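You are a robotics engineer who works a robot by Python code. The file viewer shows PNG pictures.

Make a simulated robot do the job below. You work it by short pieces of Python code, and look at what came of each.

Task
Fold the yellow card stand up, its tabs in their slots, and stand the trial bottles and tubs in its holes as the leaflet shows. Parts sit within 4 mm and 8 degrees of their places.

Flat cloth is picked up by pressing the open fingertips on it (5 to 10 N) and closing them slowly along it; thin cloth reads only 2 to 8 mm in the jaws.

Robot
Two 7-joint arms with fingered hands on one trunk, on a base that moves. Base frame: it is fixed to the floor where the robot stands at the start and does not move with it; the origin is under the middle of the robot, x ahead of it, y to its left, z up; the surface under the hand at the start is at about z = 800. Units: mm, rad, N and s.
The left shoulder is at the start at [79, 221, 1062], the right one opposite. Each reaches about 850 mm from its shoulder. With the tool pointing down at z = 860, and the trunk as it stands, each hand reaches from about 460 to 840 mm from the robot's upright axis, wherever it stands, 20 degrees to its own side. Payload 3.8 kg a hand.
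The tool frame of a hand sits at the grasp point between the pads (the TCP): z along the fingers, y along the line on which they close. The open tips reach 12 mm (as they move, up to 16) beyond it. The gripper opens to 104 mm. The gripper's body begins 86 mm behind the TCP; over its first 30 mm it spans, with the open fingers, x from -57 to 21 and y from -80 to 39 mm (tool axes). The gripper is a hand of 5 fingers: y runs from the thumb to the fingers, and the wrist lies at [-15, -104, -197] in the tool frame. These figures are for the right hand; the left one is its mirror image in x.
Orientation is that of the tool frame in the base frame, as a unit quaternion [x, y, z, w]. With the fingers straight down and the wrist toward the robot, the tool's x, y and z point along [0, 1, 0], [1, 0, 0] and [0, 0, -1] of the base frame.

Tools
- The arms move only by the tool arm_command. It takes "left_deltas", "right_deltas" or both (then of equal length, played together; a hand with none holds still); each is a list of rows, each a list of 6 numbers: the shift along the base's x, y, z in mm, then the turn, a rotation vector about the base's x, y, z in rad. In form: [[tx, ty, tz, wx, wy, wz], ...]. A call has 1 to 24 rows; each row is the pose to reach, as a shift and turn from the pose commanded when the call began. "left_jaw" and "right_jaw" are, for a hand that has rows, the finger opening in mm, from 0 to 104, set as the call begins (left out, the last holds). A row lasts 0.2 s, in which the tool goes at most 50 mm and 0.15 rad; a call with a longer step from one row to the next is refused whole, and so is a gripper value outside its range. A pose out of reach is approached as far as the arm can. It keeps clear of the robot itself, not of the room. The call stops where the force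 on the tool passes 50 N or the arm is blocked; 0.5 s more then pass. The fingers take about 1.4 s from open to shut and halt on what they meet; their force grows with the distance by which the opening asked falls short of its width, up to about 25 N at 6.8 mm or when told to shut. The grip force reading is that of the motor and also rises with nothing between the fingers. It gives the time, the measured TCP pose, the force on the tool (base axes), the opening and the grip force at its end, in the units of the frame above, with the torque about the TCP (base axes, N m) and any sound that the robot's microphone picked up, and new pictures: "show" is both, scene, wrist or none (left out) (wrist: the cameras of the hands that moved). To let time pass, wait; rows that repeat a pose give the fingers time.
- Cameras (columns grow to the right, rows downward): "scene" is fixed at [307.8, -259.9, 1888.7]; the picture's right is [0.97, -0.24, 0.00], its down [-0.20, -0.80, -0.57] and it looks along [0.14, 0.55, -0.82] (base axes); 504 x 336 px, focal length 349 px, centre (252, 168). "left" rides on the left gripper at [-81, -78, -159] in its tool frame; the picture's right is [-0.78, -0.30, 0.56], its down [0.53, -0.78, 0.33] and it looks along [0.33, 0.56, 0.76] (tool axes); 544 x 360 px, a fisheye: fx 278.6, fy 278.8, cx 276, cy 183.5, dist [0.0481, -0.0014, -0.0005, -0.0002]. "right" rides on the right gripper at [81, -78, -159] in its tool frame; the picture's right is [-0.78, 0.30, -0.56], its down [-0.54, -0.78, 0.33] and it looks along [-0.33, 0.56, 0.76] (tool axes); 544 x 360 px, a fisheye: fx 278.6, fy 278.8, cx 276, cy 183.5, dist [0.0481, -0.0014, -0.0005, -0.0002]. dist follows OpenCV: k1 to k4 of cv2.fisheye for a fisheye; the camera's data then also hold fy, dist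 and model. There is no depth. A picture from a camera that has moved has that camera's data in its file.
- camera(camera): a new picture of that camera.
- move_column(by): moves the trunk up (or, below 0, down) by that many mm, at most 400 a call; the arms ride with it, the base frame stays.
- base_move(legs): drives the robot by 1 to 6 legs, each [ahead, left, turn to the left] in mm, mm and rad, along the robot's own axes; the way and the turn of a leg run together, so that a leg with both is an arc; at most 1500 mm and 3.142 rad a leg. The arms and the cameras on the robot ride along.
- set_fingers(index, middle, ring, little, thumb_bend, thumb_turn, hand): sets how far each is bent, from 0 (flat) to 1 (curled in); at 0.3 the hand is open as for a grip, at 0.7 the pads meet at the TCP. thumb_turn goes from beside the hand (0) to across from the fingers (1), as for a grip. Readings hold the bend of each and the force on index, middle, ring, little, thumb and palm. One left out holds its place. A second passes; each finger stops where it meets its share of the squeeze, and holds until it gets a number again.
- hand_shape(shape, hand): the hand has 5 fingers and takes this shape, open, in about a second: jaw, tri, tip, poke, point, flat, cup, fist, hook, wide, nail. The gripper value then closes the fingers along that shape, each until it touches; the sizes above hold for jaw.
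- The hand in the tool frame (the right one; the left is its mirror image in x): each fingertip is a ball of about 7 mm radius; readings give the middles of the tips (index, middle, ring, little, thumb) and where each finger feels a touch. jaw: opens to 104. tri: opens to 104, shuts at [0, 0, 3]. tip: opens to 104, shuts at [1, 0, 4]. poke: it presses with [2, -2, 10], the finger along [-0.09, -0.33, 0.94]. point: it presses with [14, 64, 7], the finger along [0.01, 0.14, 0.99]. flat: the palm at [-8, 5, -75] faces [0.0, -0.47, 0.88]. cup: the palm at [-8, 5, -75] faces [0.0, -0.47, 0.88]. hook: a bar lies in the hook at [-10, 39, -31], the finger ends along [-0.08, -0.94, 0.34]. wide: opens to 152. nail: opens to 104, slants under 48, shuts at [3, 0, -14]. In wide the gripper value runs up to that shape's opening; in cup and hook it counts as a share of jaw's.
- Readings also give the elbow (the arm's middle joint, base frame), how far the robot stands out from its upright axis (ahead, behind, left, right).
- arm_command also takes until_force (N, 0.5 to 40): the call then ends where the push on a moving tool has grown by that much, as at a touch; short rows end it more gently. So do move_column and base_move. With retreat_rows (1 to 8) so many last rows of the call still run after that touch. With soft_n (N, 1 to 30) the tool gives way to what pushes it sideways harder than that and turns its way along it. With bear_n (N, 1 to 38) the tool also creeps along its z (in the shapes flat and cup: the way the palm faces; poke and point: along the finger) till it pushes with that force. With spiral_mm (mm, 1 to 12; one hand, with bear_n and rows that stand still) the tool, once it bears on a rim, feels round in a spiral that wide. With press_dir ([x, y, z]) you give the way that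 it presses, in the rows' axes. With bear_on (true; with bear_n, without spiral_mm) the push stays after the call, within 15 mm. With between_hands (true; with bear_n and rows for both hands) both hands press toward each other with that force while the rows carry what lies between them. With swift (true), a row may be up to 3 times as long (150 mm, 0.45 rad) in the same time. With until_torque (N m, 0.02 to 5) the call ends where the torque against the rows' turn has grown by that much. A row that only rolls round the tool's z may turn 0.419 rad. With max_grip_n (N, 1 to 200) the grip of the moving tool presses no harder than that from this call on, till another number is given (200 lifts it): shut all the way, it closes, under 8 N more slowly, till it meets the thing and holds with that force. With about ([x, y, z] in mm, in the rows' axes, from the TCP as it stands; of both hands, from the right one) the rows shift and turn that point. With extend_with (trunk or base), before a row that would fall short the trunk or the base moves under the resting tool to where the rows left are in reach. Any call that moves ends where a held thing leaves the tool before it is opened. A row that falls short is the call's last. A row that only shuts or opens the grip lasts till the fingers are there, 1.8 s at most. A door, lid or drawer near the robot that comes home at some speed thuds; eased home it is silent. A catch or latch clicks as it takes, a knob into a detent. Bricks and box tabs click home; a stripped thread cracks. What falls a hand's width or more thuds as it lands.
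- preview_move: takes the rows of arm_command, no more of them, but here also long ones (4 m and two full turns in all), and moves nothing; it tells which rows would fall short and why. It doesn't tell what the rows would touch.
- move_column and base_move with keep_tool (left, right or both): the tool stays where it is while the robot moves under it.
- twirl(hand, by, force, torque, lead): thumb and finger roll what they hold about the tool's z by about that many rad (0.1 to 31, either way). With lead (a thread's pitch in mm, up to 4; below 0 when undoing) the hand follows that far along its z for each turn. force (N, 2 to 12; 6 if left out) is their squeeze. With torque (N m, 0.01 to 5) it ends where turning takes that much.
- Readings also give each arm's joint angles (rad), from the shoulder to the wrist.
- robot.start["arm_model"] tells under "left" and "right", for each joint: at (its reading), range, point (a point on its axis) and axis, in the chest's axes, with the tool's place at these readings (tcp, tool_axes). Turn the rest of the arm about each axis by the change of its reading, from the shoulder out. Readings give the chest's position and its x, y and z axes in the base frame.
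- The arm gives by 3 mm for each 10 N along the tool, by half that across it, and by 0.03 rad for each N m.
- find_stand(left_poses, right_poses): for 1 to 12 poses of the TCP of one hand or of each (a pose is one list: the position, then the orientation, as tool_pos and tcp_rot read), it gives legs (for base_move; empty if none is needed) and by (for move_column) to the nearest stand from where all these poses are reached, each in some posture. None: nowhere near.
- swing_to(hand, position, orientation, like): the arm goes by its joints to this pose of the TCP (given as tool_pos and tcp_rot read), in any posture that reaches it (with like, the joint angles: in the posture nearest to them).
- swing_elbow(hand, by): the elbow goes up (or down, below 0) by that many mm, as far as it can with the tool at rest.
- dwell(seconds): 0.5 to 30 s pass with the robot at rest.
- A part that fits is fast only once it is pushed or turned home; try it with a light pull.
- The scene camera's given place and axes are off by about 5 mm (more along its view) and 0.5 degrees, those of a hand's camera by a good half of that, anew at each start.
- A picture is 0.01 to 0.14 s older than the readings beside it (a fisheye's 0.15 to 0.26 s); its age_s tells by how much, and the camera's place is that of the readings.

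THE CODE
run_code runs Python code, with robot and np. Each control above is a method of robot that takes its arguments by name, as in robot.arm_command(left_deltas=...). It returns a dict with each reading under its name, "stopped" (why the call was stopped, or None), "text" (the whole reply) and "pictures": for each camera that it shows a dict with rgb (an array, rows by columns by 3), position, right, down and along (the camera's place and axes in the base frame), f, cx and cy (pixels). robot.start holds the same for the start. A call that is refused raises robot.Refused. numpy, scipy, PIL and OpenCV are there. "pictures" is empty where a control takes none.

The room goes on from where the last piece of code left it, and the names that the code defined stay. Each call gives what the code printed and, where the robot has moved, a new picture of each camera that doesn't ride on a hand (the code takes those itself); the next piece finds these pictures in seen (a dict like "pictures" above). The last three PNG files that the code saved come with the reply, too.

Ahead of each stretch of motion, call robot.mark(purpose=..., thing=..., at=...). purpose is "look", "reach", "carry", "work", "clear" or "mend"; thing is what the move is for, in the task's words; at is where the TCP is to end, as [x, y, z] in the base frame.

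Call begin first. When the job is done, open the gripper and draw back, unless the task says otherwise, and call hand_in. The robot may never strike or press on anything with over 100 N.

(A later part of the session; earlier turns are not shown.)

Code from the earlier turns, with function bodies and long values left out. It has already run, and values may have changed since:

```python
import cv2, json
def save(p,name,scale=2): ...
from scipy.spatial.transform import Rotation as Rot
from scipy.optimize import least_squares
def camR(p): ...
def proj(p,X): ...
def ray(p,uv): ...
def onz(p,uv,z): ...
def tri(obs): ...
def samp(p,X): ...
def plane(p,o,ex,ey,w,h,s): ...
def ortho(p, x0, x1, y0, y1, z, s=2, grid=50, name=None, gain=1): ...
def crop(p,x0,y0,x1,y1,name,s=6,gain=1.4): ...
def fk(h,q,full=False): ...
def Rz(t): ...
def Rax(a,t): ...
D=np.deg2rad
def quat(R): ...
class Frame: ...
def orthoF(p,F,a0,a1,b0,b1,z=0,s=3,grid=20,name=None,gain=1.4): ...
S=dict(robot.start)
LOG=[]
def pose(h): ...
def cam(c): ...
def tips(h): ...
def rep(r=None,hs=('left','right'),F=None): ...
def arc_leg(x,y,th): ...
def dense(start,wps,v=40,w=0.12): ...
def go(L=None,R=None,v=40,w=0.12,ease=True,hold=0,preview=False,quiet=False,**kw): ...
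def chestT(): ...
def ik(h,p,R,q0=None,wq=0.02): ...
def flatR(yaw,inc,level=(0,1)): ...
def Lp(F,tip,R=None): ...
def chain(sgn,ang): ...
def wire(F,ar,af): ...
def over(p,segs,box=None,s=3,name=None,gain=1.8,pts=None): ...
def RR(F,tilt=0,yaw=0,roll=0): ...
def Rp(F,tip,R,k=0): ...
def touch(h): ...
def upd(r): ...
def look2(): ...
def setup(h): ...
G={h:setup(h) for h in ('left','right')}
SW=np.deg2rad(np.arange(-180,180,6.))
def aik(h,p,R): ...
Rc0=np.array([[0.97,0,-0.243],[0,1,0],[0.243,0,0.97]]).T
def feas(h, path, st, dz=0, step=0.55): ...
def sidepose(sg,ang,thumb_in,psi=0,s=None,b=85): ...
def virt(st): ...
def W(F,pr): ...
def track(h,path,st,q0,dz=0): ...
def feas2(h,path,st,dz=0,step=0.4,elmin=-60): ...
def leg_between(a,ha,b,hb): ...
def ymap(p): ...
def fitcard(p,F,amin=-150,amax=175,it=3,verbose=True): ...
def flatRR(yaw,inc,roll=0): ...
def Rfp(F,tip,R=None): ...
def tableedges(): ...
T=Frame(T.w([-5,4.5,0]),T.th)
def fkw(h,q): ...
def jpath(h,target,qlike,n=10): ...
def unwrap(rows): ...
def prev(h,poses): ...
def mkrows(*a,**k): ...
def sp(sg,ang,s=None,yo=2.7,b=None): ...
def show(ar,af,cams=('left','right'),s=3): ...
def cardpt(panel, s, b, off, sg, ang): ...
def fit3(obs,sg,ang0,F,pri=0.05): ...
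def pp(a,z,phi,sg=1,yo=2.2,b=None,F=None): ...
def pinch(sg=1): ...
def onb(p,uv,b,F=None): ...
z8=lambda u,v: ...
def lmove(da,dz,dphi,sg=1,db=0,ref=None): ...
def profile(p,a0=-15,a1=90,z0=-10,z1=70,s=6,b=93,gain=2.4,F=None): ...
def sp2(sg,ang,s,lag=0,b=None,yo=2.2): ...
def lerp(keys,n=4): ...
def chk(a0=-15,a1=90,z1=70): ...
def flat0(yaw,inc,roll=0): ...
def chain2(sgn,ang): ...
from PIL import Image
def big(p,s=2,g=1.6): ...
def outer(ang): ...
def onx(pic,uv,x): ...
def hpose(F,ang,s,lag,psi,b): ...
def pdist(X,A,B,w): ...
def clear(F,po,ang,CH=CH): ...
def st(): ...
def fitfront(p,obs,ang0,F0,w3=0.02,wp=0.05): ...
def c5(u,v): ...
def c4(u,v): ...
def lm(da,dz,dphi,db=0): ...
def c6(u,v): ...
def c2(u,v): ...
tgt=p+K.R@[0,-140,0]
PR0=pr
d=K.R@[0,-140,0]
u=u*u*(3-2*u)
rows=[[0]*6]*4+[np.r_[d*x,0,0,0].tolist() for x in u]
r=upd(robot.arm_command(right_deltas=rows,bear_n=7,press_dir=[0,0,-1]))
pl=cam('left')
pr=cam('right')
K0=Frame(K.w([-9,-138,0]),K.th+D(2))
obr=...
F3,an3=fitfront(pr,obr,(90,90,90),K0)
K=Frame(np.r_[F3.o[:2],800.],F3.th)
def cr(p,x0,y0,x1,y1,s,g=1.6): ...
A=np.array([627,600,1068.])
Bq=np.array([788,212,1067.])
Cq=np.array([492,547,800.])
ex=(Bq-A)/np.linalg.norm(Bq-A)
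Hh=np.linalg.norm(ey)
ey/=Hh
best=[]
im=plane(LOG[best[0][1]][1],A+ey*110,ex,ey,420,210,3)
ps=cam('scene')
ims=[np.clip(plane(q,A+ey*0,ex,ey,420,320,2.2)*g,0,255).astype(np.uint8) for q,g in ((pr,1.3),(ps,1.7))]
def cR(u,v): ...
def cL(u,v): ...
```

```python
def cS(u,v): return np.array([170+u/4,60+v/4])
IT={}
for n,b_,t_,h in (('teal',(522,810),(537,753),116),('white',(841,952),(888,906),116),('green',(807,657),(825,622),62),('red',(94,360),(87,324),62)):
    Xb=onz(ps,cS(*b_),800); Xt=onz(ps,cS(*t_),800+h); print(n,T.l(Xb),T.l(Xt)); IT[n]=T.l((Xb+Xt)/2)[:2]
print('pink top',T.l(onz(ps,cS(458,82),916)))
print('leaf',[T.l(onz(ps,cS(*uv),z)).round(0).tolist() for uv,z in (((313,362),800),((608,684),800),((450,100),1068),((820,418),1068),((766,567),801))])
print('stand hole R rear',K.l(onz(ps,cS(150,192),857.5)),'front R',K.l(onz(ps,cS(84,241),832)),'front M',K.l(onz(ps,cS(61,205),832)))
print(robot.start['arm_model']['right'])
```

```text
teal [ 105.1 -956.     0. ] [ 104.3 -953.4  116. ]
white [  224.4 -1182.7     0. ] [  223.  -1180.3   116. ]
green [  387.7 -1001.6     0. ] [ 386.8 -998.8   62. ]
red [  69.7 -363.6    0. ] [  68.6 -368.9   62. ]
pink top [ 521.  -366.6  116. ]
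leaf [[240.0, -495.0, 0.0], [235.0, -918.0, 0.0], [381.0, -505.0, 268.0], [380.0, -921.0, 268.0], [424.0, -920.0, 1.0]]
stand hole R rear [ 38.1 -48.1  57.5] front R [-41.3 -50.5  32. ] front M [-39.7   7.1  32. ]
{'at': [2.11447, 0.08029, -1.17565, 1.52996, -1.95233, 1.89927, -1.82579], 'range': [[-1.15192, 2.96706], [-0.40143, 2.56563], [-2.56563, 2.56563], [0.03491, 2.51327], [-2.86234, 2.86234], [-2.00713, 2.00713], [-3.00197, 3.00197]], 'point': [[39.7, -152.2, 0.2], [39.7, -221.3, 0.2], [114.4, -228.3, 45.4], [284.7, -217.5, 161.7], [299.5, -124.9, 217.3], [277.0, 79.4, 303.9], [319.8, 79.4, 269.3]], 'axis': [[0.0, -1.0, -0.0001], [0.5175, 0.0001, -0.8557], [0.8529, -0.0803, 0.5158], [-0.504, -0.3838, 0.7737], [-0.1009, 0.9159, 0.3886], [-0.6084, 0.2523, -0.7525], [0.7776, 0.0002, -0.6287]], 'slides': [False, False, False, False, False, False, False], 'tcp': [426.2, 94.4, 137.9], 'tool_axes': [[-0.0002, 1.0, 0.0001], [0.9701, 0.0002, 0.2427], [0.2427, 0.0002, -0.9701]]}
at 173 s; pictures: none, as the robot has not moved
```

```python
IT={'teal':np.array([105,-959.]),'white':np.array([224,-1184.]),'green':np.array([387,-1003.]),'red':np.array([69,-371.]),'pink':np.array([517,-373.]),'purple':np.array([498,-493.])}
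HOLE={'white':(39.6,57.5),'pink':(39.6,0),'teal':(39.6,-57.5),'purple':(-39.6,57.5),'green':(-39.6,0),'red':(-39.6,-57.5)}
HT={n:(116 if n in('white','pink','teal') else 62) for n in IT}
GZ={n:(80 if HT[n]>100 else 50) for n in IT}
def holeT(n): return T.l(K.w([*HOLE[n],0]))[:2]
I0=Frame(np.zeros(3),0)
print(S['chest axes'],Rc0.round(3),G['right'].keys(),G['right']['S'],G['right']['wt'],len(SW))
LA=np.array([238,0.]); LB=np.array([381,268.])
def envd(X):
    e=(LB-LA); Ln=np.linalg.norm(e); e=e/Ln; w=X[...,[0,2]]-LA; t=np.clip(w@e,0,Ln); dl=np.linalg.norm(w-t[...,None]*e,axis=-1)
    dv=np.maximum(0,np.maximum(X[...,1]+497,-922-X[...,1])); d1=np.hypot(dl,dv)
    d2=625-X[...,0]
    d3=np.hypot(np.maximum(0,X[...,2]),np.hypot(np.maximum(0,-X[...,0]),np.maximum(0,X[...,1])))
    return np.minimum(np.minimum(d1,d2),d3)
def handpts(h,p,R):
    m=1 if h=='right' else -1
    P_=np.array([[81*m,-78,-159],[92*m,-95,-185],[-15*m,-104,-197],[-15*m,-50,-140],[0,10,-85],[-35*m,10,-85],[0,35,-35],[0,-40,-45]]); r_=np.array([30,30,50,45,28,28,12,14])
    return p+P_@R.T,r_
def reach(h,p,R,st,dz=0,full=False):
    Rb=Rz(D(st[2]))@Rc0; o=np.array([st[0],st[1],272+dz])+Rz(D(st[2]))@[42,0,0]; g=G[h]
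    r=aik(h,Rb.T@(p-o),Rb.T@R)
    if r is None: return -9
    Q,el=r; m=np.minimum(Q-g['lo'],g['hi']-Q); m[:,3]=np.minimum(m[:,3]*1.2,1); m=m.min(1)
    m=np.minimum(m,np.abs(Q[:,5])-0.1)
    el=el@Rb.T+o; Wp=p+R@g['wt']; X=el[:,None]+(Wp-el)[:,None]*np.linspace(0,1,6)[None,:,None]
    cl=(envd(X)-50).min(1); Hp,r_=handpts(h,p,R); ch=(envd(Hp)-r_)[:7].min()
    sc=np.minimum(m,np.minimum(cl,ch*1.5)/100)
    i=sc.argmax()
    return (sc[i],m[i],cl[i],ch,Q[i].round(2),el[i].round(0)) if full else sc[i]
def task(h,xy,z,yaws,st,dz=0,up=70):
    best=(-9,None)
    for y in yaws:
        R=RR(I0,0,y); s=min(reach(h,np.r_[xy,z],R,st,dz),reach(h,np.r_[xy,z+up],R,st,dz))
        if s>best[0]: best=(round(float(s),2),y)
    return best
import time; t0=time.time(); out=[]
for dz in (0,80):
  for u in (-265,):
    for v in range(-550,-149,100):
        for hd in (-30,-15,0,15,30):
            st=(u,v,hd); row={}
            for h in ('left','right'):
                row[h[0]+'pink']=task(h,IT['pink'],80,range(-60,31,15),st,dz,50)
                row[h[0]+'purple']=task(h,IT['purple'],50,range(-90,1,15),st,dz,50)
                row[h[0]+'hole']=task(h,holeT('pink'),82,range(-45,36,20),st,dz,65)
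            print(dz,st,{k:x for k,x in row.items() if x[0]>0.05})
print(time.time()-t0)
```

```text
[[0.9493, -0.2017, -0.2412], [0.2079, 0.9782, 0.0], [0.236, -0.0501, 0.9705]] [[ 1.   0.   0.2]
 [ 0.   1.   0. ]
 [-0.2  0.   1. ]] dict_keys(['S', 'U', 'Fv', 'wt', 'Rt', 'sg', 'lo', 'hi', 'd']) [  39.7 -221.3    0.2] [ -15.  -104.5 -197.2] 60
0 (-265, -550, -30) {'lpink': (0.81, -30), 'lpurple': (0.62, -90), 'lhole': (0.37, -45)}
0 (-265, -550, -15) {'lpink': (0.81, -30), 'lhole': (0.47, -45)}
0 (-265, -550, 0) {'lpink': (0.58, 15), 'lhole': (0.67, -45)}
0 (-265, -550, 15) {'lhole': (0.86, -45), 'rhole': (0.28, 35)}
0 (-265, -550, 30) {'lhole': (0.93, -25), 'rpink': (0.32, -15), 'rpurple': (0.12, -60), 'rhole': (0.67, 35)}
0 (-265, -450, -30) {'lpink': (0.81, -30), 'lpurple': (0.62, -90), 'lhole': (0.2, -45)}
0 (-265, -450, -15) {'lpink': (0.81, -30), 'lhole': (0.28, -45)}
0 (-265, -450, 0) {'lhole': (0.47, -45), 'rhole': (0.28, 35)}
0 (-265, -450, 15) {'lhole': (0.73, -45), 'rpink': (0.27, 0), 'rpurple': (0.14, -60), 'rhole': (0.64, 35)}
0 (-265, -450, 30) {'lhole': (0.92, -45), 'rpink': (0.44, -45), 'rpurple': (0.25, -60), 'rhole': (0.65, 35)}
0 (-265, -350, -30) {'lpink': (0.81, -30), 'lpurple': (0.48, -75)}
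0 (-265, -350, -15) {'lpink': (0.81, -30), 'lhole': (0.16, -45), 'rhole': (0.28, 35)}
0 (-265, -350, 0) {'lhole': (0.39, -45), 'rhole': (0.62, 35)}
0 (-265, -350, 15) {'lhole': (0.68, -45), 'rpink': (0.57, -30), 'rpurple': (0.28, -60), 'rhole': (0.61, 15)}
0 (-265, -350, 30) {'lhole': (0.75, -25), 'rpink': (0.46, -45), 'rpurple': (0.33, -60), 'rhole': (0.44, -5)}
0 (-265, -250, -30) {'lpink': (0.81, -30), 'rhole': (0.27, 35)}
0 (-265, -250, -15) {'lhole': (0.32, 35), 'rhole': (0.61, 35)}
0 (-265, -250, 0) {'lhole': (0.46, 15), 'rpink': (0.53, -15), 'rpurple': (0.19, -45), 'rhole': (0.59, -5)}
0 (-265, -250, 15) {'lhole': (0.75, -45), 'rpink': (0.62, -30), 'rpurple': (0.36, -60), 'rhole': (0.42, -25)}
0 (-265, -250, 30) {'lhole': (0.51, -45), 'rpink': (0.52, -30), 'rpurple': (0.43, -60), 'rhole': (0.24, -45)}
0 (-265, -150, -30) {'lpink': (0.73, -30), 'lhole': (0.25, 35), 'rhole': (0.55, 35)}
0 (-265, -150, -15) {'lhole': (0.43, 15), 'rhole': (0.68, 35)}
0 (-265, -150, 0) {'lhole': (0.64, -45), 'rpink': (0.73, -15), 'rpurple': (0.28, -45), 'rhole': (0.47, -25)}
0 (-265, -150, 15) {'lhole': (0.58, -45), 'rpink': (0.71, -30), 'rpurple': (0.48, -60), 'rhole': (0.28, -45)}
0 (-265, -150, 30) {'lhole': (0.23, -45), 'rpink': (0.6, -15), 'rpurple': (0.53, -60)}
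80 (-265, -550, -30) {'lpink': (0.81, -30), 'lpurple': (0.62, -90), 'lhole': (0.46, -45)}
80 (-265, -550, -15) {'lpink': (0.81, -30), 'lhole': (0.53, -45)}
80 (-265, -550, 0) {'lpink': (0.58, 15), 'lhole': (0.67, -45)}
80 (-265, -550, 15) {'lhole': (0.91, -45), 'rhole': (0.29, 35)}
80 (-265, -550, 30) {'lhole': (0.93, -45), 'rpink': (0.36, -15), 'rpurple': (0.15, -60), 'rhole': (0.69, 35)}
80 (-265, -450, -30) {'lpink': (0.81, -30), 'lpurple': (0.62, -90), 'lhole': (0.2, -45)}
80 (-265, -450, -15) {'lpink': (0.81, -30), 'lhole': (0.28, -45)}
80 (-265, -450, 0) {'lhole': (0.46, -45), 'rhole': (0.28, 35)}
80 (-265, -450, 15) {'lhole': (0.73, -45), 'rpink': (0.31, 0), 'rhole': (0.64, 35)}
80 (-265, -450, 30) {'lhole': (0.92, -45), 'rpink': (0.53, -45), 'rpurple': (0.28, -75), 'rhole': (0.65, 35)}
80 (-265, -350, -30) {'lpink': (0.81, -30), 'lpurple': (0.48, -75)}
80 (-265, -350, -15) {'lpink': (0.81, -30), 'lhole': (0.15, -45), 'rhole': (0.28, 35)}
80 (-265, -350, 0) {'lhole': (0.39, -45), 'rhole': (0.63, 35)}
80 (-265, -350, 15) {'lhole': (0.68, -45), 'rpink': (0.61, -30), 'rpurple': (0.33, -75), 'rhole': (0.61, 15)}
80 (-265, -350, 30) {'lhole': (0.76, -25), 'rpink': (0.52, -45), 'rpurple': (0.38, -60), 'rhole': (0.43, -5)}
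80 (-265, -250, -30) {'lpink': (0.81, -30), 'rhole': (0.27, 35)}
80 (-265, -250, -15) {'lhole': (0.31, 35), 'rhole': (0.61, 35)}
80 (-265, -250, 0) {'lhole': (0.49, 35), 'rpink': (0.53, -15), 'rpurple': (0.2, -45), 'rhole': (0.61, -5)}
80 (-265, -250, 15) {'lhole': (0.75, -45), 'rpink': (0.68, -30), 'rpurple': (0.41, -75), 'rhole': (0.44, -25)}
80 (-265, -250, 30) {'lhole': (0.51, -45), 'rpink': (0.57, -30), 'rpurple': (0.49, -60), 'rhole': (0.32, -45)}
80 (-265, -150, -30) {'lpink': (0.73, -30), 'lhole': (0.34, 35), 'rhole': (0.55, 35)}
80 (-265, -150, -15) {'lhole': (0.48, 15), 'rhole': (0.68, 35)}
80 (-265, -150, 0) {'lhole': (0.65, -5), 'rpink': (0.75, -15), 'rpurple': (0.28, -45), 'rhole': (0.48, -25)}
80 (-265, -150, 15) {'lhole': (0.58, -45), 'rpink': (0.76, -30), 'rpurple': (0.52, -60), 'rhole': (0.35, -45)}
80 (-265, -150, 30) {'lhole': (0.23, -45), 'rpink': (0.73, -30), 'rpurple': (0.53, -60), 'rhole': (0.08, -45)}
4.657877445220947
at 173 s; pictures: none, as the robot has not moved
```

```python
res=[]
for u in (-260,-290):
  for v in range(-760,-499,50):
    for hd in (-40,-32,-24,-16):
        st=(u,v,hd)
        row={'Rwhite':task('right',IT['white'],80,range(-60,31,15),st,0,50),'Rteal':task('right',IT['teal'],80,range(-60,31,15),st,0,50),'Rgreen':task('right',IT['green'],50,range(-30,61,15),st,0,50),
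             'Lpink':task('left',IT['pink'],80,range(-45,31,15),st,0,50),'Lpurple':task('left',IT['purple'],50,range(-100,-39,10),st,0,50)}
        res.append((st,row))
for a_,b_ in (('Rwhite','Lpink'),('Rteal','Lpurple'),('Rgreen','Rgreen')):
    print(a_,b_)
    for st,row in sorted(res,key=lambda x:-min(x[1][a_][0],x[1][b_][0]))[:5]: print('  ',st,row)
res2=[]
for u in (-265,-300,-340):
  for v in range(-600,-249,50):
    for hd in (0,10,20,30,40):
        st=(u,v,hd); ys=(-25,-5,15)
        row={'R'+n:task('right',holeT(n),GZ[n]+2,ys,st,0,65) for n in ('white','teal','green')}
        row.update({'L'+n:task('left',holeT(n),GZ[n]+2,ys,st,0,65) for n in ('pink','purple','red')}); row['Lredpick']=task('left',IT['red'],50,(-45,-25,-5,15,35),st,0,50)
        res2.append((st,row))
for st,row in sorted(res2,key=lambda x:-min(v[0] for v in x[1].values()))[:10]: print('  ',st,row)
```

```text
Rwhite Lpink
   (-260, -710, -24) {'Rwhite': (0.94, 15), 'Rteal': (0.32, -60), 'Rgreen': (0.61, 30), 'Lpink': (0.81, -30), 'Lpurple': (0.51, -80)}
   (-260, -710, -16) {'Rwhite': (0.91, 0), 'Rteal': (0.18, -60), 'Rgreen': (0.84, 45), 'Lpink': (0.81, -30), 'Lpurple': (0.34, -70)}
   (-260, -660, -32) {'Rwhite': (0.95, -15), 'Rteal': (0.48, 30), 'Rgreen': (0.09, 0), 'Lpink': (0.81, -30), 'Lpurple': (0.62, -80)}
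   (-260, -660, -24) {'Rwhite': (0.94, 0), 'Rteal': (0.33, 30), 'Rgreen': (0.61, 30), 'Lpink': (0.81, -30), 'Lpurple': (0.62, -80)}
   (-260, -660, -16) {'Rwhite': (0.91, 0), 'Rteal': (0.2, 30), 'Rgreen': (0.81, 45), 'Lpink': (0.81, -30), 'Lpurple': (0.34, -70)}
Rteal Lpurple
   (-260, -610, -40) {'Rwhite': (0.86, -15), 'Rteal': (0.74, 30), 'Rgreen': (-9, None), 'Lpink': (0.72, -30), 'Lpurple': (0.62, -80)}
   (-260, -560, -40) {'Rwhite': (0.78, -30), 'Rteal': (0.88, 30), 'Rgreen': (-9, None), 'Lpink': (0.72, -30), 'Lpurple': (0.62, -80)}
   (-260, -560, -32) {'Rwhite': (0.94, -15), 'Rteal': (0.71, 30), 'Rgreen': (-9, None), 'Lpink': (0.81, -30), 'Lpurple': (0.62, -80)}
   (-260, -510, -40) {'Rwhite': (-9, None), 'Rteal': (0.91, 30), 'Rgreen': (-9, None), 'Lpink': (0.78, -30), 'Lpurple': (0.62, -80)}
   (-260, -510, -32) {'Rwhite': (0.92, -45), 'Rteal': (0.88, 30), 'Rgreen': (-9, None), 'Lpink': (0.81, -30), 'Lpurple': (0.62, -80)}
Rgreen Rgreen
   (-260, -710, -16) {'Rwhite': (0.91, 0), 'Rteal': (0.18, -60), 'Rgreen': (0.84, 45), 'Lpink': (0.81, -30), 'Lpurple': (0.34, -70)}
   (-260, -660, -16) {'Rwhite': (0.91, 0), 'Rteal': (0.2, 30), 'Rgreen': (0.81, 45), 'Lpink': (0.81, -30), 'Lpurple': (0.34, -70)}
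   (-260, -760, -16) {'Rwhite': (0.92, 30), 'Rteal': (0.25, -60), 'Rgreen': (0.8, 45), 'Lpink': (0.58, 15), 'Lpurple': (0.04, -60)}
   (-260, -610, -16) {'Rwhite': (0.92, 0), 'Rteal': (0.31, 30), 'Rgreen': (0.75, 30), 'Lpink': (0.81, -30), 'Lpurple': (0.34, -70)}
   (-290, -710, -16) {'Rwhite': (0.95, 0), 'Rteal': (0.31, -60), 'Rgreen': (0.75, 30), 'Lpink': (0.58, 15), 'Lpurple': (-0.23, -50)}
   (-340, -450, 30) {'Rwhite': (0.68, 15), 'Rteal': (0.63, 15), 'Rgreen': (0.6, 15), 'Lpink': (0.74, -25), 'Lpurple': (0.92, -25), 'Lred': (0.82, -25), 'Lredpick': (0.65, -45)}
   (-300, -550, 40) {'Rwhite': (0.6, 15), 'Rteal': (0.58, 15), 'Rgreen': (0.56, 15), 'Lpink': (0.71, -5), 'Lpurple': (0.93, -5), 'Lred': (0.92, -25), 'Lredpick': (0.63, -45)}
   (-340, -550, 40) {'Rwhite': (0.62, 15), 'Rteal': (0.6, 15), 'Rgreen': (0.57, 15), 'Lpink': (0.55, -5), 'Lpurple': (0.88, -5), 'Lred': (0.8, -5), 'Lredpick': (0.78, -45)}
   (-340, -500, 30) {'Rwhite': (0.55, 15), 'Rteal': (0.62, 15), 'Rgreen': (0.64, 15), 'Lpink': (0.81, -5), 'Lpurple': (0.93, -25), 'Lred': (0.85, -25), 'Lredpick': (0.62, -45)}
   (-300, -500, 40) {'Rwhite': (0.6, 15), 'Rteal': (0.54, 15), 'Rgreen': (0.55, 15), 'Lpink': (0.65, -5), 'Lpurple': (0.93, -5), 'Lred': (0.85, -25), 'Lredpick': (0.62, -45)}
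   (-340, -350, 20) {'Rwhite': (0.69, 15), 'Rteal': (0.57, 15), 'Rgreen': (0.54, -5), 'Lpink': (0.83, -25), 'Lpurple': (0.67, -25), 'Lred': (0.66, -25), 'Lredpick': (0.62, -45)}
   (-340, -400, 30) {'Rwhite': (0.63, 15), 'Rteal': (0.53, 15), 'Rgreen': (0.53, 15), 'Lpink': (0.65, -25), 'Lpurple': (0.92, -25), 'Lred': (0.78, -25), 'Lredpick': (0.62, -45)}
   (-340, -400, 20) {'Rwhite': (0.62, 15), 'Rteal': (0.69, 15), 'Rgreen': (0.65, 15), 'Lpink': (0.93, -25), 'Lpurple': (0.7, -25), 'Lred': (0.62, -25), 'Lredpick': (0.52, -45)}
   (-340, -500, 40) {'Rwhite': (0.61, 15), 'Rteal': (0.55, 15), 'Rgreen': (0.56, 15), 'Lpink': (0.51, -5), 'Lpurple': (0.85, -5), 'Lred': (0.73, -25), 'Lredpick': (0.67, -45)}
   (-340, -350, 10) {'Rwhite': (0.54, 15), 'Rteal': (0.74, 15), 'Rgreen': (0.67, 15), 'Lpink': (0.84, -25), 'Lpurple': (0.47, -25), 'Lred': (0.5, 15), 'Lredpick': (0.49, 15)}
at 173 s; pictures: none, as the robot has not moved
```

```python
def BF():
    x,y,t=S['robot x, y, heading']; return Frame(np.array([x,y,800.]),t)
def stT():
    b=BF(); return (*T.l(b.o)[:2].round(0),round(float(np.rad2deg(b.th-T.th)),1))
def stW(st): return T.w([st[0],st[1],0]),T.th+D(st[2])
B=BF(); print(stT())
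RY=(B.w([540,-250,225]),RR(B,0,10)); LY=(B.w([420,260,225]),RR(B,0,0))
print(T.l(RY[0]),T.l(LY[0]))
p,R=pose('right'); pathR=[(p+[0,0,35],R),RY]
p2,R2=pose('left'); pathL=[LY]
r=go(L=pathL,R=pathR,v=50,w=0.14,preview=True)
for h,po in (('left',LY),('right',RY)):
    print(reach(h,T.l(po[0]),T.R.T@po[1],stT(),0,True))
q1,ps_=jpath('left',LY,[1.6,0.5,-1.3,1.8,1.1,-1.5,1.2]); print(q1.round(2)); print([T.l(x[0]).round(0).tolist() for x in ps_])
```

```text
(np.float64(-367.0), np.float64(280.0), -35.1)
[ -68.6 -235.3  225. ] [126.3 251.  225. ]
15 left hand would fall short: row 8, 9, 10, 11, 12, 13, 14, 15 (row 8: joint 4, 5 at its end (1 is at the shoulder); short by 18.0 mm and 0.122 rad; another posture of the arm reaches the last pose; with extend_with the robot looks for a place from which the rows are in reach)
left fingertips at the last pose, as now bent (base frame): [[106.0, 1185.0, 1021.0], [110.0, 1202.0, 1021.0], [92.0, 1222.0, 1080.0], [94.0, 1234.0, 1087.0], [78.0, 1200.0, 1022.0]]
right fingertips at the last pose, as now bent (base frame): [[204.0, 680.0, 1046.0], [214.0, 657.0, 1042.0], [204.0, 635.0, 1045.0], [181.0, 614.0, 1058.0], [165.0, 710.0, 1069.0]]
(np.float64(0.16946952882000624), np.float64(0.16946952882000624), np.float64(481.82040438810543), np.float64(335.74191603769475), array([ 1.1,  1.2, -0.2,  2.4,  1.4, -1.8,  0.8]), array([ 61., 586., 223.]))
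(np.float64(0.6776322517024028), np.float64(0.6776322517024028), np.float64(405.0012064218313), np.float64(250.5989767134189), array([ 2.3,  1.2, -1.6,  1.9,  1.5, -1.3,  0.6]), array([-481., -230.,  319.]))
[ 1.8  1.5 -1.   2.4  1.5 -1.6  0.9]
[[154.0, 43.0, 118.0], [99.0, 11.0, 185.0], [43.0, 1.0, 219.0], [1.0, 6.0, 226.0], [-18.0, 23.0, 214.0], [-11.0, 50.0, 198.0], [15.0, 87.0, 187.0], [54.0, 132.0, 188.0], [94.0, 188.0, 202.0], [126.0, 251.0, 225.0]]
at 173 s; pictures: scene
```

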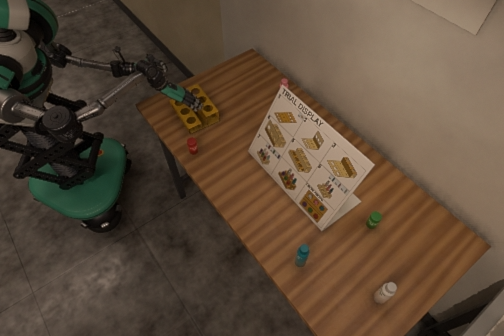

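```python
LY=(B.w([450,445,225]),RR(B,0,0)); print(T.l(LY[0]),B.l(p2))
print(reach('left',T.l(LY[0]),T.R.T@LY[1],stT(),0,True))
r=go(L=[LY],R=pathR,v=50,w=0.14,preview=True)
q1,ps_=jpath('left',LY,[1.2,0.9,-1.0,1.8,1.2,-1.5,1.0]); print(q1.round(2)); print([T.l(x[0]).round(0).tolist() for x in ps_])
st_=pose('left'); sl=Rot.from_matrix(np.array([st_[1],LY[1]]))
from scipy.spatial.transform import Slerp
S_=Slerp([0,1],sl); pth=[(T.l(st_[0]+(LY[0]-st_[0])*t),T.R.T@S_(t).as_matrix()) for t in np.linspace(0,1,12)]
s0=stT(); print(track('left',pth,s0,S['left_joint angles']).round(2))
```

```text
[257.2 385.2 225. ] [559.5 173.2  22.6]
(np.float64(0.4757963192669452), np.float64(0.4757963192669452), np.float64(394.6717755490496), np.float64(311.5363940465764), array([-0.4,  1.4,  1.2,  2. ,  1.5, -1.5,  0.2]), array([ -8., 656., 239.]))
15 every row is in reach
left fingertips at the last pose, as now bent (base frame): [[174.0, 1360.0, 1021.0], [178.0, 1376.0, 1021.0], [160.0, 1397.0, 1080.0], [161.0, 1409.0, 1087.0], [146.0, 1375.0, 1022.0]]
right fingertips at the last pose, as now bent (base frame): [[204.0, 680.0, 1046.0], [214.0, 657.0, 1042.0], [204.0, 635.0, 1045.0], [181.0, 614.0, 1058.0], [165.0, 710.0, 1069.0]]
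[ 1.6  1.8 -0.9  2.   1.6 -1.3  0.2]
[[171.0, 54.0, 83.0], [146.0, 28.0, 123.0], [125.0, 19.0, 143.0], [118.0, 26.0, 147.0], [129.0, 49.0, 146.0], [155.0, 88.0, 146.0], [190.0, 143.0, 155.0], [225.0, 213.0, 173.0], [250.0, 295.0, 199.0], [257.0, 385.0, 225.0]]
[[  -0.     0.4   -0.2    2.1    2.2    0.4   -0.3 -156.6  526.7   -8.1]
 [  -0.     0.8   -0.2    2.2    2.5    0.5   -0.3  -86.9  594.5   47.8]
 [  -0.1    1.1   -0.1    2.3    2.7    0.5   -0.3  -45.8  635.9  118.8]
 [  -0.6    1.4    0.3    2.3    2.8    0.5   -0.2  -20.1  658.6  209.6]
 [  -0.1    0.6    0.4    2.4    0.8   -0.8    1.2 -115.5  594.2   38. ]
 [  -0.1    0.8    0.5    2.3    1.    -0.9    1.1  -89.7  618.9   69.6]
 [  -0.1    0.9    0.6    2.3    1.1   -1.1    0.9  -69.   624.4   86.4]
 [  -0.     0.9    0.7    2.2    1.2   -1.2    0.8  -47.9  629.1  107.2]
 [   0.     1.     0.7    2.2    1.3   -1.4    0.6  -28.6  632.5  130.4]
 [   0.1    1.1    0.7    2.1    1.4   -1.5    0.5  -12.   634.   154.4]
 [   0.2    1.2    0.7    2.     1.4   -1.6    0.4    1.6  633.7  177.7]
 [   0.3    1.3    0.6    2.     1.4   -1.7    0.2   12.3  632.2  199.3]]
at 173 s; pictures: scene
```

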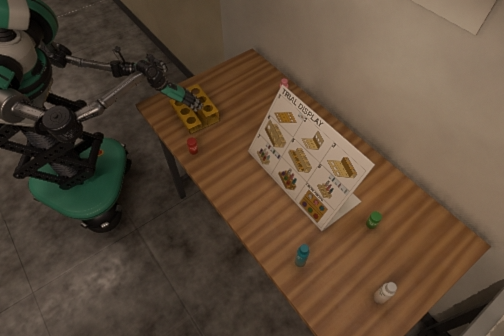

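```python
robot.mark(purpose='clear',thing='folded card stand',at=RY[0].tolist())
r=go(L=[LY],R=pathR,v=50,w=0.14,left_jaw=62)
print(S['left_elbow'],S['right_elbow'],T.l(np.array(S['left_elbow'])),T.l(np.array(S['right_elbow'])),S['stands out'],S['chest position'],r.get('heard'))
pl=cam('left'); pr=cam('right')
Image.fromarray(big(pl)).save('l.png'); Image.fromarray(big(pr)).save('r.png')
```

```text
t 177.7 stopped: None | ["left joints allow a turn about the tool's z of: [2.618, -2.967]", "right joints allow a turn about the tool's z of: [2.443, -0.349]"]
left pos [ 19.7 595.5 225.5] y [0.87, -0.49, -0.0] z [-0.0, -0.0, -1.0] F [ 0.3 -0.8 -0.3] w 60.2 ff [0.1, 0.0, 0.1, 0.0, 0.0, 0.1] q [0.74, 2.3, -0.45, 1.98, 2.18, -0.82, 0.05]
right pos [-244.   -52.   222.8] y [0.94, -0.34, -0.02] z [-0.02, 0.0, -1.0] F [ 0.3  1.6 -0.5] w 0.0 ff [0.1, 0.0, 0.0, 0.0, 0.0, 0.1] q [1.84, 1.16, -1.12, 1.94, -1.75, 1.49, -2.56]
[-260.2, 1460.1, 1239.6] [-252.5, 515.2, 1078.5] [-97.5 634.6 439.6] [-461.1 -237.6  278.5] [657.0, 364.0, 513.0, 552.0] [-328.0, 1019.4, 1072.8] None
at 178 s; pictures: scene, l.png, r.png
```

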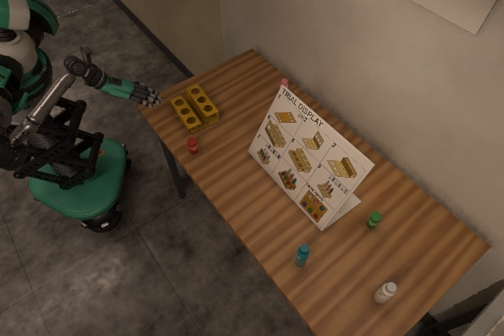

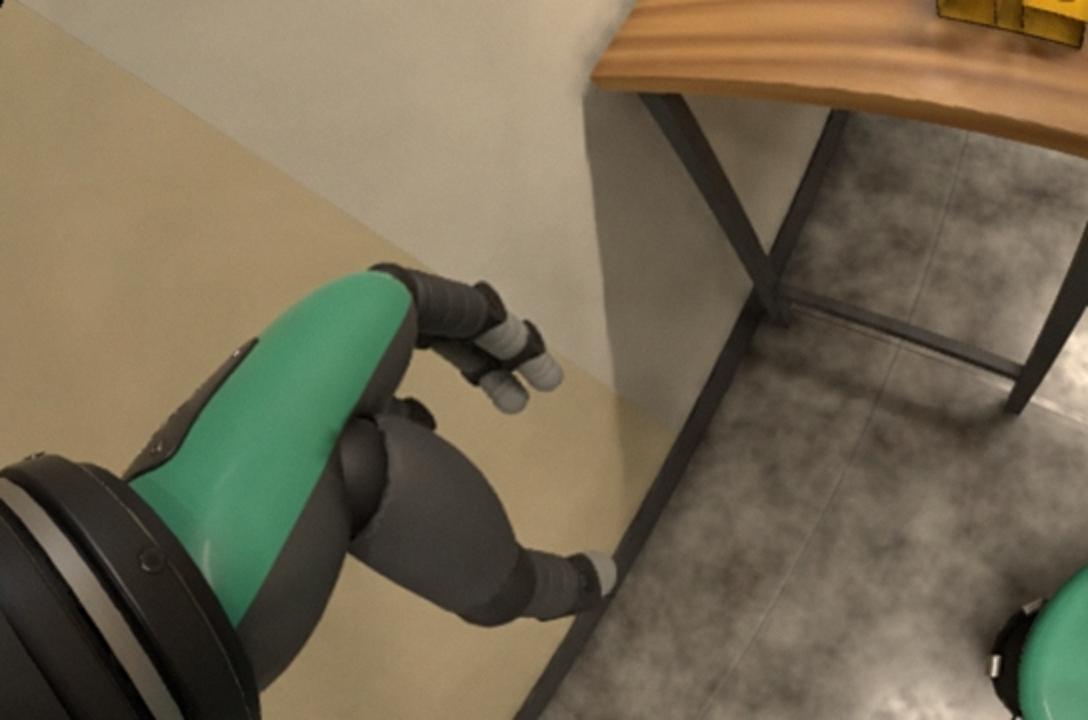

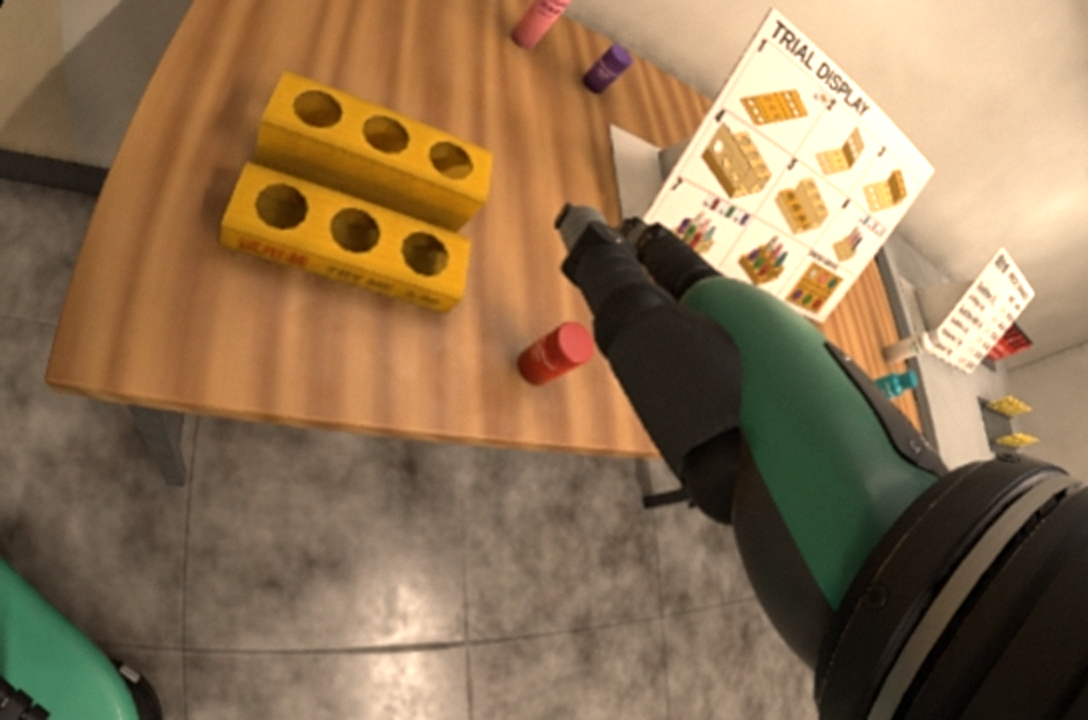

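```python
PRs=pr
P1=(-268,-560,-30); M=(-400,-100,-33)
robot.mark(purpose='reach',thing='white and pink bottles',at=T.w([*IT['white'],80]).tolist())
r=upd(robot.hand_shape(shape='tri',hand='right'))
a_,ha=stW(M); b_,hb=stW(P1)
legs=[arc_leg(a_[0],a_[1],ha),leg_between(a_,ha,b_,hb)]; print(np.round(legs,2))
r=upd(robot.base_move(legs=legs)); rep(r,F=T); print(stT())
pl=cam('left'); pr=cam('right')
Image.fromarray(big(pl)).save('l.png'); Image.fromarray(big(pr)).save('r.png')
```

```text
[[ 185.  -333.1    0. ]
 [ 352.9 -323.3    0.1]]
t 184.2 stopped: None | []
left pos [ 341.5 -397.5  224. ] y [0.87, -0.49, -0.0] z [-0.0, -0.0, -1.0] F [ 0.4 -0.3  0.1] w 60.2 ff [0.0, 0.1, 0.0, 0.1, 0.0, 0.0] q [0.74, 2.3, -0.45, 1.98, 2.18, -0.82, 0.05]
right pos [   74.3 -1045.5   224.2] y [0.94, -0.34, -0.02] z [-0.02, 0.0, -1.0] F [-0.1  0.6  0.5] w 96.8 ff [0.1, 0.0, 0.0, 0.0, 0.0, 0.1] q [1.84, 1.16, -1.12, 1.94, -1.75, 1.49, -2.56]
(np.float64(-265.0), np.float64(-561.0), -29.9)
at 184 s; pictures: scene, l.png, r.png
```

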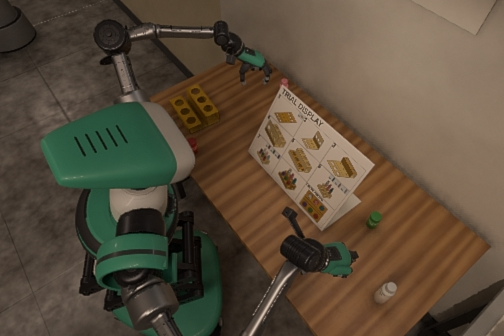

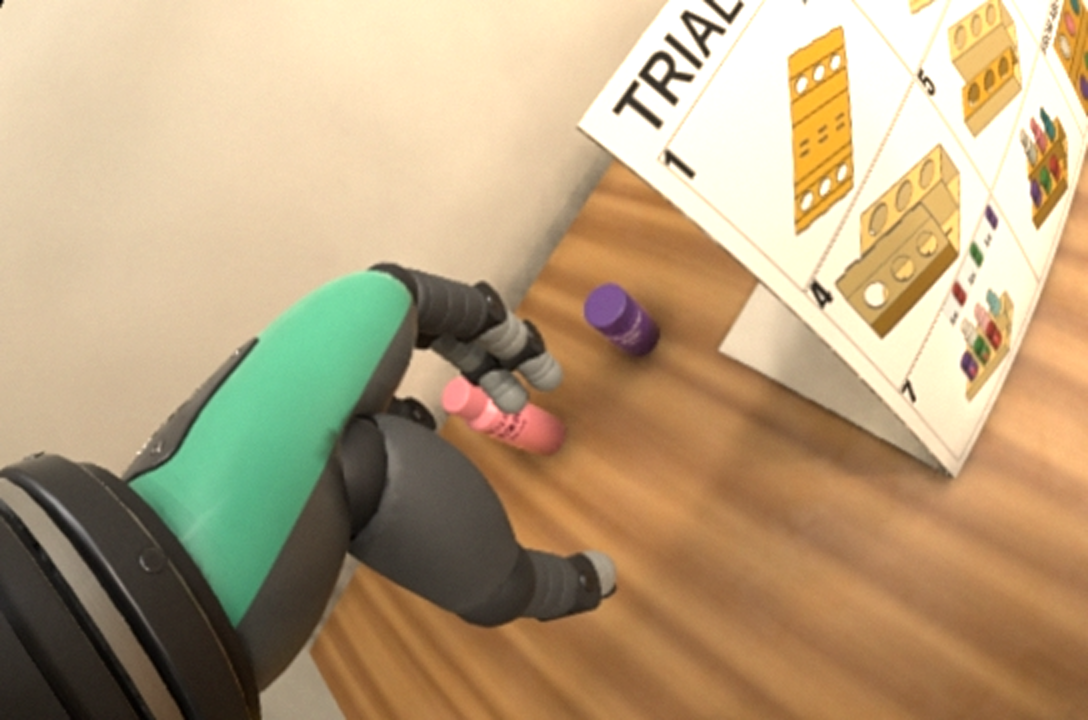

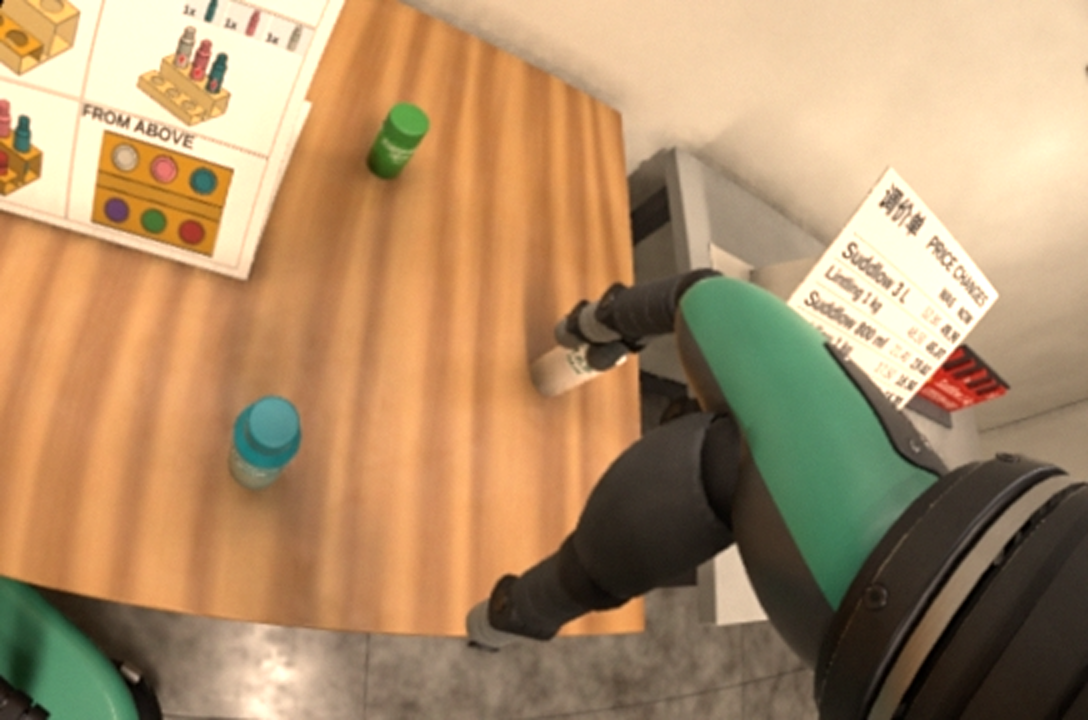

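```python
from scipy.ndimage import map_coordinates, gaussian_filter
def basis(d):
    d=np.array(d,float); d/=np.linalg.norm(d); e1=np.cross(d,[0,1,0.]); e1/=np.linalg.norm(e1); return e1,np.cross(d,e1),d
def silh(p,X0,d,kind,sz):
    # returns 3D outline points and 3D outward directions
    e1,e2,d=basis(d); c=p['position']-X0; cr_=c-(c@d)*d; Dn=np.linalg.norm(cr_); f=cr_/Dn; s=np.cross(d,f); P_=[];N=[]
    if kind=='bottle':
        rb,hs,rc,H=sz; sides=[(rb,4,hs-4,9),(rc,H-15,H-2,3)]; top=(rc,H)
    else:
        rb,H=sz[:2]; sides=[(rb,4,H-3,8)]; top=(rb,H)
    for r,z0,z1,n in sides:
        al=np.arccos(min(r/Dn,.99))
        for sg in (1,-1):
            u=np.cos(al)*f+sg*np.sin(al)*s
            for z in np.linspace(z0,z1,n): P_.append(X0+d*z+r*u); N.append(u)
    for t in np.linspace(-1.1,1.1,9):
        u=np.cos(t)*f+np.sin(t)*s; P_.append(X0+(rb-0.3)*u+0.5*d); N.append(u-0.6*d)
        u=-np.cos(t)*f+np.sin(t)*s; P_.append(X0+(top[0]-0.3)*u+d*(top[1]-0.3)); N.append(u+0.6*d)
    return np.array(P_),np.array(N)
def edges(p,P_,N,rng,col=None):
    uv=proj(p,P_); n=proj(p,P_+N*0.5)-uv; n/=np.linalg.norm(n,axis=1)[:,None]
    off=np.arange(-rng,rng+.01,.25); Q=uv[:,None]+off[None,:,None]*n[:,None]-0.5
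    im=np.sqrt(p['rgb'].astype(float)+4)
    V=np.stack([map_coordinates(im[...,c],[Q[...,1],Q[...,0]],order=1,mode='nearest') for c in range(3)],-1)
    Lm=V.mean(-1,keepdims=True); V=np.concatenate([(V-Lm)*2.5,Lm],-1)
    g=np.linalg.norm(V[:,6:]-V[:,:-6],axis=-1); o=off[3:-3]; g2=g*np.exp(-(o/(rng*1.0))**2/2)
    i=g2.argmax(1); w=np.maximum(g-0.6*g[np.arange(len(g)),i][:,None],0)*(abs(o[None]-o[i][:,None])<1.3); dd=(w*o).sum(1)/(w.sum(1)+1e-9)
    ok=(g[np.arange(len(g)),i]>0.6)&(uv[:,0]>3)&(uv[:,0]<p['rgb'].shape[1]-3)&(uv[:,1]>3)&(uv[:,1]<p['rgb'].shape[0]-3)
    # drop points next to the hand (dark, grey)
    rgb=np.stack([map_coordinates(p['rgb'][...,c].astype(float),[Q[...,1],Q[...,0]],order=1,mode='nearest') for c in range(3)],-1)
    dark=(rgb.max(-1)<75)&((rgb.max(-1)-rgb.min(-1))<0.3*rgb.max(-1))
    ok&=~dark.any(1)
    return uv+dd[:,None]*n,n,ok
SZ={'bottle':[17.,95,12.3,116],'tub':[17.,62]}
KIND={n:('bottle' if HT[n]>100 else 'tub') for n in IT}
def fititem(pics,n,xy,free=False,z0=800.,verbose=True):
    kind=KIND[n]; sz=np.array(SZ[kind],float); X0=T.w([*xy,z0-800]); up=np.array([0,0,1.])
    idx=([0,2,3] if kind=='bottle' else [0,1]) if free else []
    for rng in (6,4,2.5,2.5):
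        E=[edges(p,*silh(p,X0,up,kind,sz),rng) for p in pics]
        def res(x):
            s=sz.copy(); s[idx]+=x[2:]
            return np.concatenate([((proj(p,silh(p,X0+[x[0],x[1],0],up,kind,s)[0])-e[0])*e[1]).sum(1)[e[2]] for p,e in zip(pics,E)])
        so=least_squares(res,np.zeros(2+len(idx)),loss='cauchy',f_scale=.6); X0=X0+[so.x[0],so.x[1],0]; sz[idx]+=so.x[2:]
    if verbose: print(n,T.l(X0)[:2].round(1),sz.round(1),'n',len(so.fun),'med %.2f'%np.median(abs(so.fun)))
    return T.l(X0)[:2],sz
def showitem(p,X0,d,kind,sz,half=36,s=6,g=1.4):
    P_,N=silh(p,X0,d,kind,sz); uv=proj(p,P_); c=((uv.min(0)+uv.max(0))/2).astype(int); x0,y0=c-half
    im=cr(p,x0,y0,x0+2*half,y0+2*half,s,g).copy()
    for u in (uv-[x0,y0])*s: cv2.circle(im,(int(u[0]),int(u[1])),1,(0,0,255),-1)
    return im
ims=[]
for n,p_,uv in (('pink',pl,(548,437)),('purple',pl,(641,337)),('teal',pr,(256,466)),('green',pr,(385,163)),('white',pr,(549,378)),('red',PRs,(533,366))):
    x0=T.l(onz(p_,np.array(uv)/2,800))[:2]; print(n,x0)
    xy,sz=fititem([p_],n,x0,free=(n!='white')); ims.append(showitem(p_,T.w([*xy,0]),[0,0,1],KIND[n],sz))
Image.fromarray(np.vstack([np.hstack(ims[:3]),np.hstack(ims[3:])])).save('c1.png')
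```

```text
pink [ 521.5 -370.5]
pink [ 522.3 -371.6] [ 18.   95.   12.9 118.3] n 37 med 0.15
purple [ 494.8 -484.3]
purple [ 495.5 -484.4] [18.  63.4] n 34 med 0.13
teal [  99.1 -963.2]
teal [  98.3 -961.1] [ 15.4  95.   11.1 129.9] n 24 med 0.12
green [  379.8 -1009.6]
green [  378.  -1009.2] [16.6 63.4] n 34 med 0.10
white [  216.8 -1189.6]
white [  215.6 -1186.9] [ 17.   95.   12.3 116. ] n 28 med 0.56
red [  68.5 -374.7]
red [  67.7 -376.2] [17.1 64.7] n 34 med 0.22
at 184 s; pictures: c1.png
```

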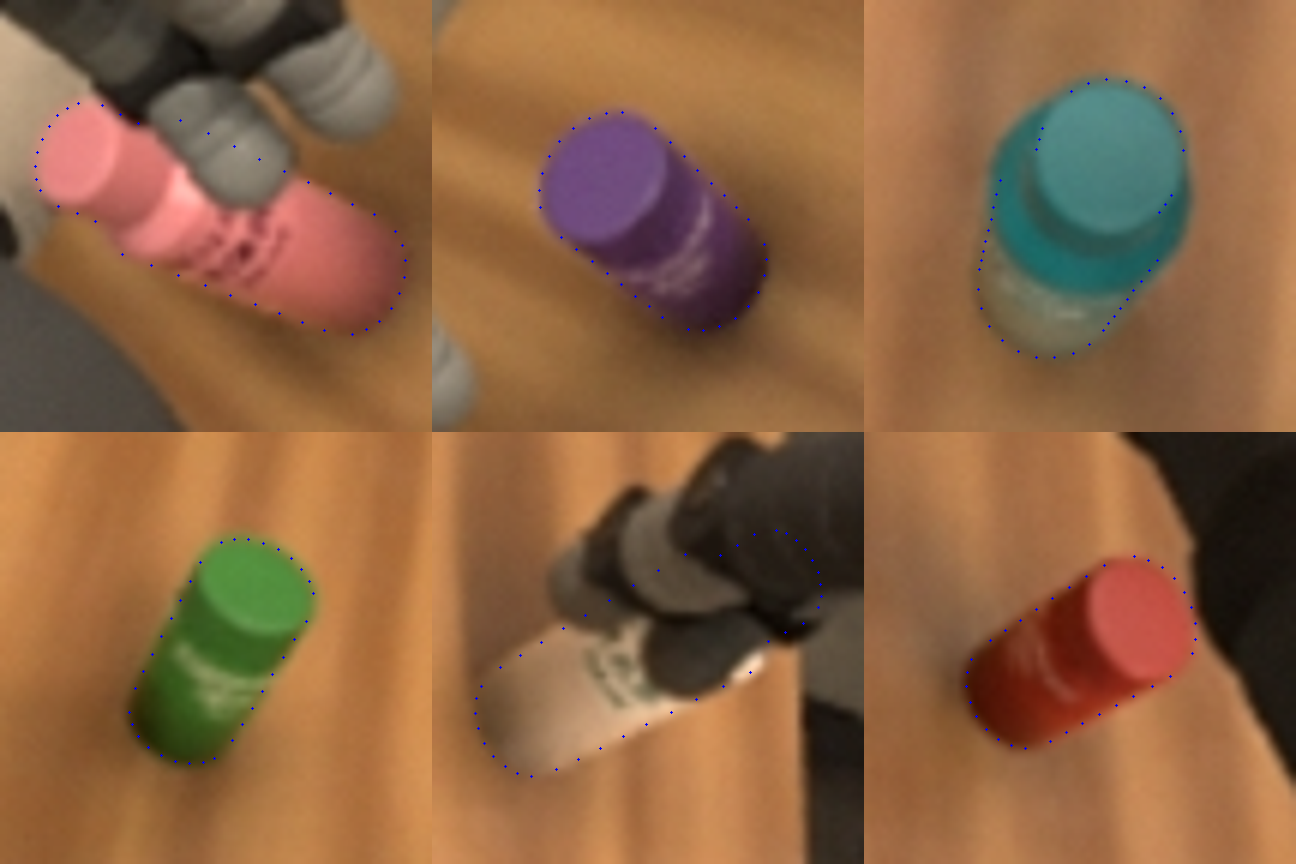

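```python
SZ={'bottle':[17.5,95,12.7,117.5],'tub':[17.4,63.5]}
IT.update(pink=np.array([521.5,-371.5]),purple=np.array([495.,-485.]),teal=np.array([99.5,-962.]),green=np.array([379.,-1009.]),white=np.array([216.,-1188.]),red=np.array([68.,-375.]))
print(np.round(S['left_fingertips'],1).tolist(),np.round(S['right_fingertips'],1).tolist())
GO={'right':np.array([-1.8,-0.3,0]),'left':np.array([1.8,-0.3,0])}
def gp(h,xy,z,yaw):
    R=RR(T,0,yaw); return T.w([xy[0],xy[1],z])-R@GO[h],R
GZ={n:(84 if HT[n]>100 else 53) for n in IT}
pR=[gp('right',IT['white']+[-15,14],185,-20),gp('right',IT['white'],145,-20)]
pL=[gp('left',IT['pink']+[-18,-2],185,-28),gp('left',IT['pink'],145,-28)]
r=go(L=pL+[gp('left',IT['pink'],84,-28)],R=pR+[gp('right',IT['white'],84,-20)],v=45,preview=True)
```

```text
[[-7.0, 38.3, 4.6], [8.5, 38.4, 4.1], [24.4, -7.3, -54.7], [36.2, -7.8, -61.7], [-0.5, -39.7, 3.2]] [[9.5, 58.4, 2.7], [-8.7, 58.4, 3.9], [-24.9, -6.7, -54.2], [-36.1, -9.2, -60.4], [0.2, -59.1, 1.9]]
9 every row is in reach
left fingertips at the last pose, as now bent (base frame): [[742.0, 764.0, 881.0], [743.0, 781.0, 881.0], [700.0, 800.0, 940.0], [700.0, 811.0, 947.0], [666.0, 778.0, 882.0]]
right fingertips at the last pose, as now bent (base frame): [[803.0, -80.0, 880.0], [804.0, -98.0, 879.0], [739.0, -117.0, 938.0], [737.0, -128.0, 944.0], [684.0, -95.0, 881.0]]
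at 186 s; pictures: scene
```

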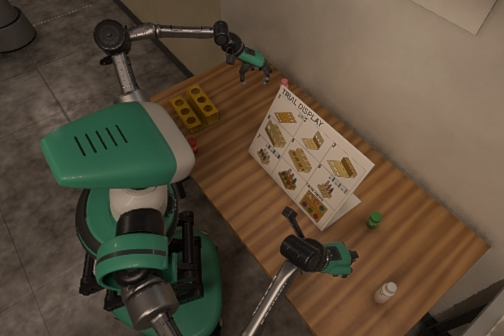

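```python
GO={'right':np.array([0.,-0.3,0]),'left':np.array([0.,-0.3,0])}
pR=[gp('right',IT['white']+[-15,14],180,-20),gp('right',IT['white'],142,-20)]
pL=[gp('left',IT['pink']+[-18,-2],180,-28),gp('left',IT['pink'],142,-28)]
PL1,PR1=pl,pr
robot.mark(purpose='reach',thing='white and pink bottles',at=gp('right',IT['white'],84,-20)[0].tolist())
C=T
r=go(L=pL,R=pR,v=40,right_jaw=62)
pl=cam('left'); pr=cam('right')
xw,_=fititem([pr],'white',IT['white']); xp,_=fititem([pl],'pink',IT['pink']); fititem([pl,PL1],'pink',IT['pink'],free=True); fititem([pr,PR1],'white',IT['white'],free=True)
Image.fromarray(np.hstack([showitem(pl,T.w([*xp,0]),[0,0,1],'bottle',SZ['bottle'],70,4),showitem(pr,T.w([*xw,0]),[0,0,1],'bottle',SZ['bottle'],70,4)])).save('c1.png')
print(T.l(np.array(S['left_elbow'])),T.l(np.array(S['right_elbow'])))
```

```text
t 188.3 stopped: None | ["left joints allow a turn about the tool's z of: [0.698, -2.094]", "right joints allow a turn about the tool's z of: [1.396, 0.0]"]
left pos [ 523.9 -371.4  141.9] y [0.88, -0.47, 0.0] z [0.0, 0.0, -1.0] F [-0.2 -0.6  0.3] w 60.2 ff [0.0, 0.0, 0.0, 0.1, 0.0, 0.0] q [-0.24, 2.07, 0.18, 1.23, 2.26, -0.78, -0.26]
right pos [  217.  -1188.2   140. ] y [0.94, -0.34, -0.01] z [-0.01, -0.0, -1.0] F [ 0.5  0.2 -0.3] w 60.8 ff [0.0, 0.1, 0.1, 0.1, 0.0, 0.0] q [1.98, 0.74, -1.62, 1.02, -1.57, 1.05, -3.02]
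white [  213.4 -1213.3] [ 17.5  95.   12.7 117.5] n 6 med 0.42
pink [ 521.3 -373.9] [ 17.5  95.   12.7 117.5] n 41 med 0.71
pink [ 521.9 -373.1] [ 18.6  95.   12.9 117.5] n 78 med 0.40
white [  217.  -1187.5] [ 18.2  95.   16.6 370.2] n 24 med 0.17
[ 116.7 -234.8  376.8] [ -197.7 -1060.6   300.2]
at 188 s; pictures: scene, c1.png
```

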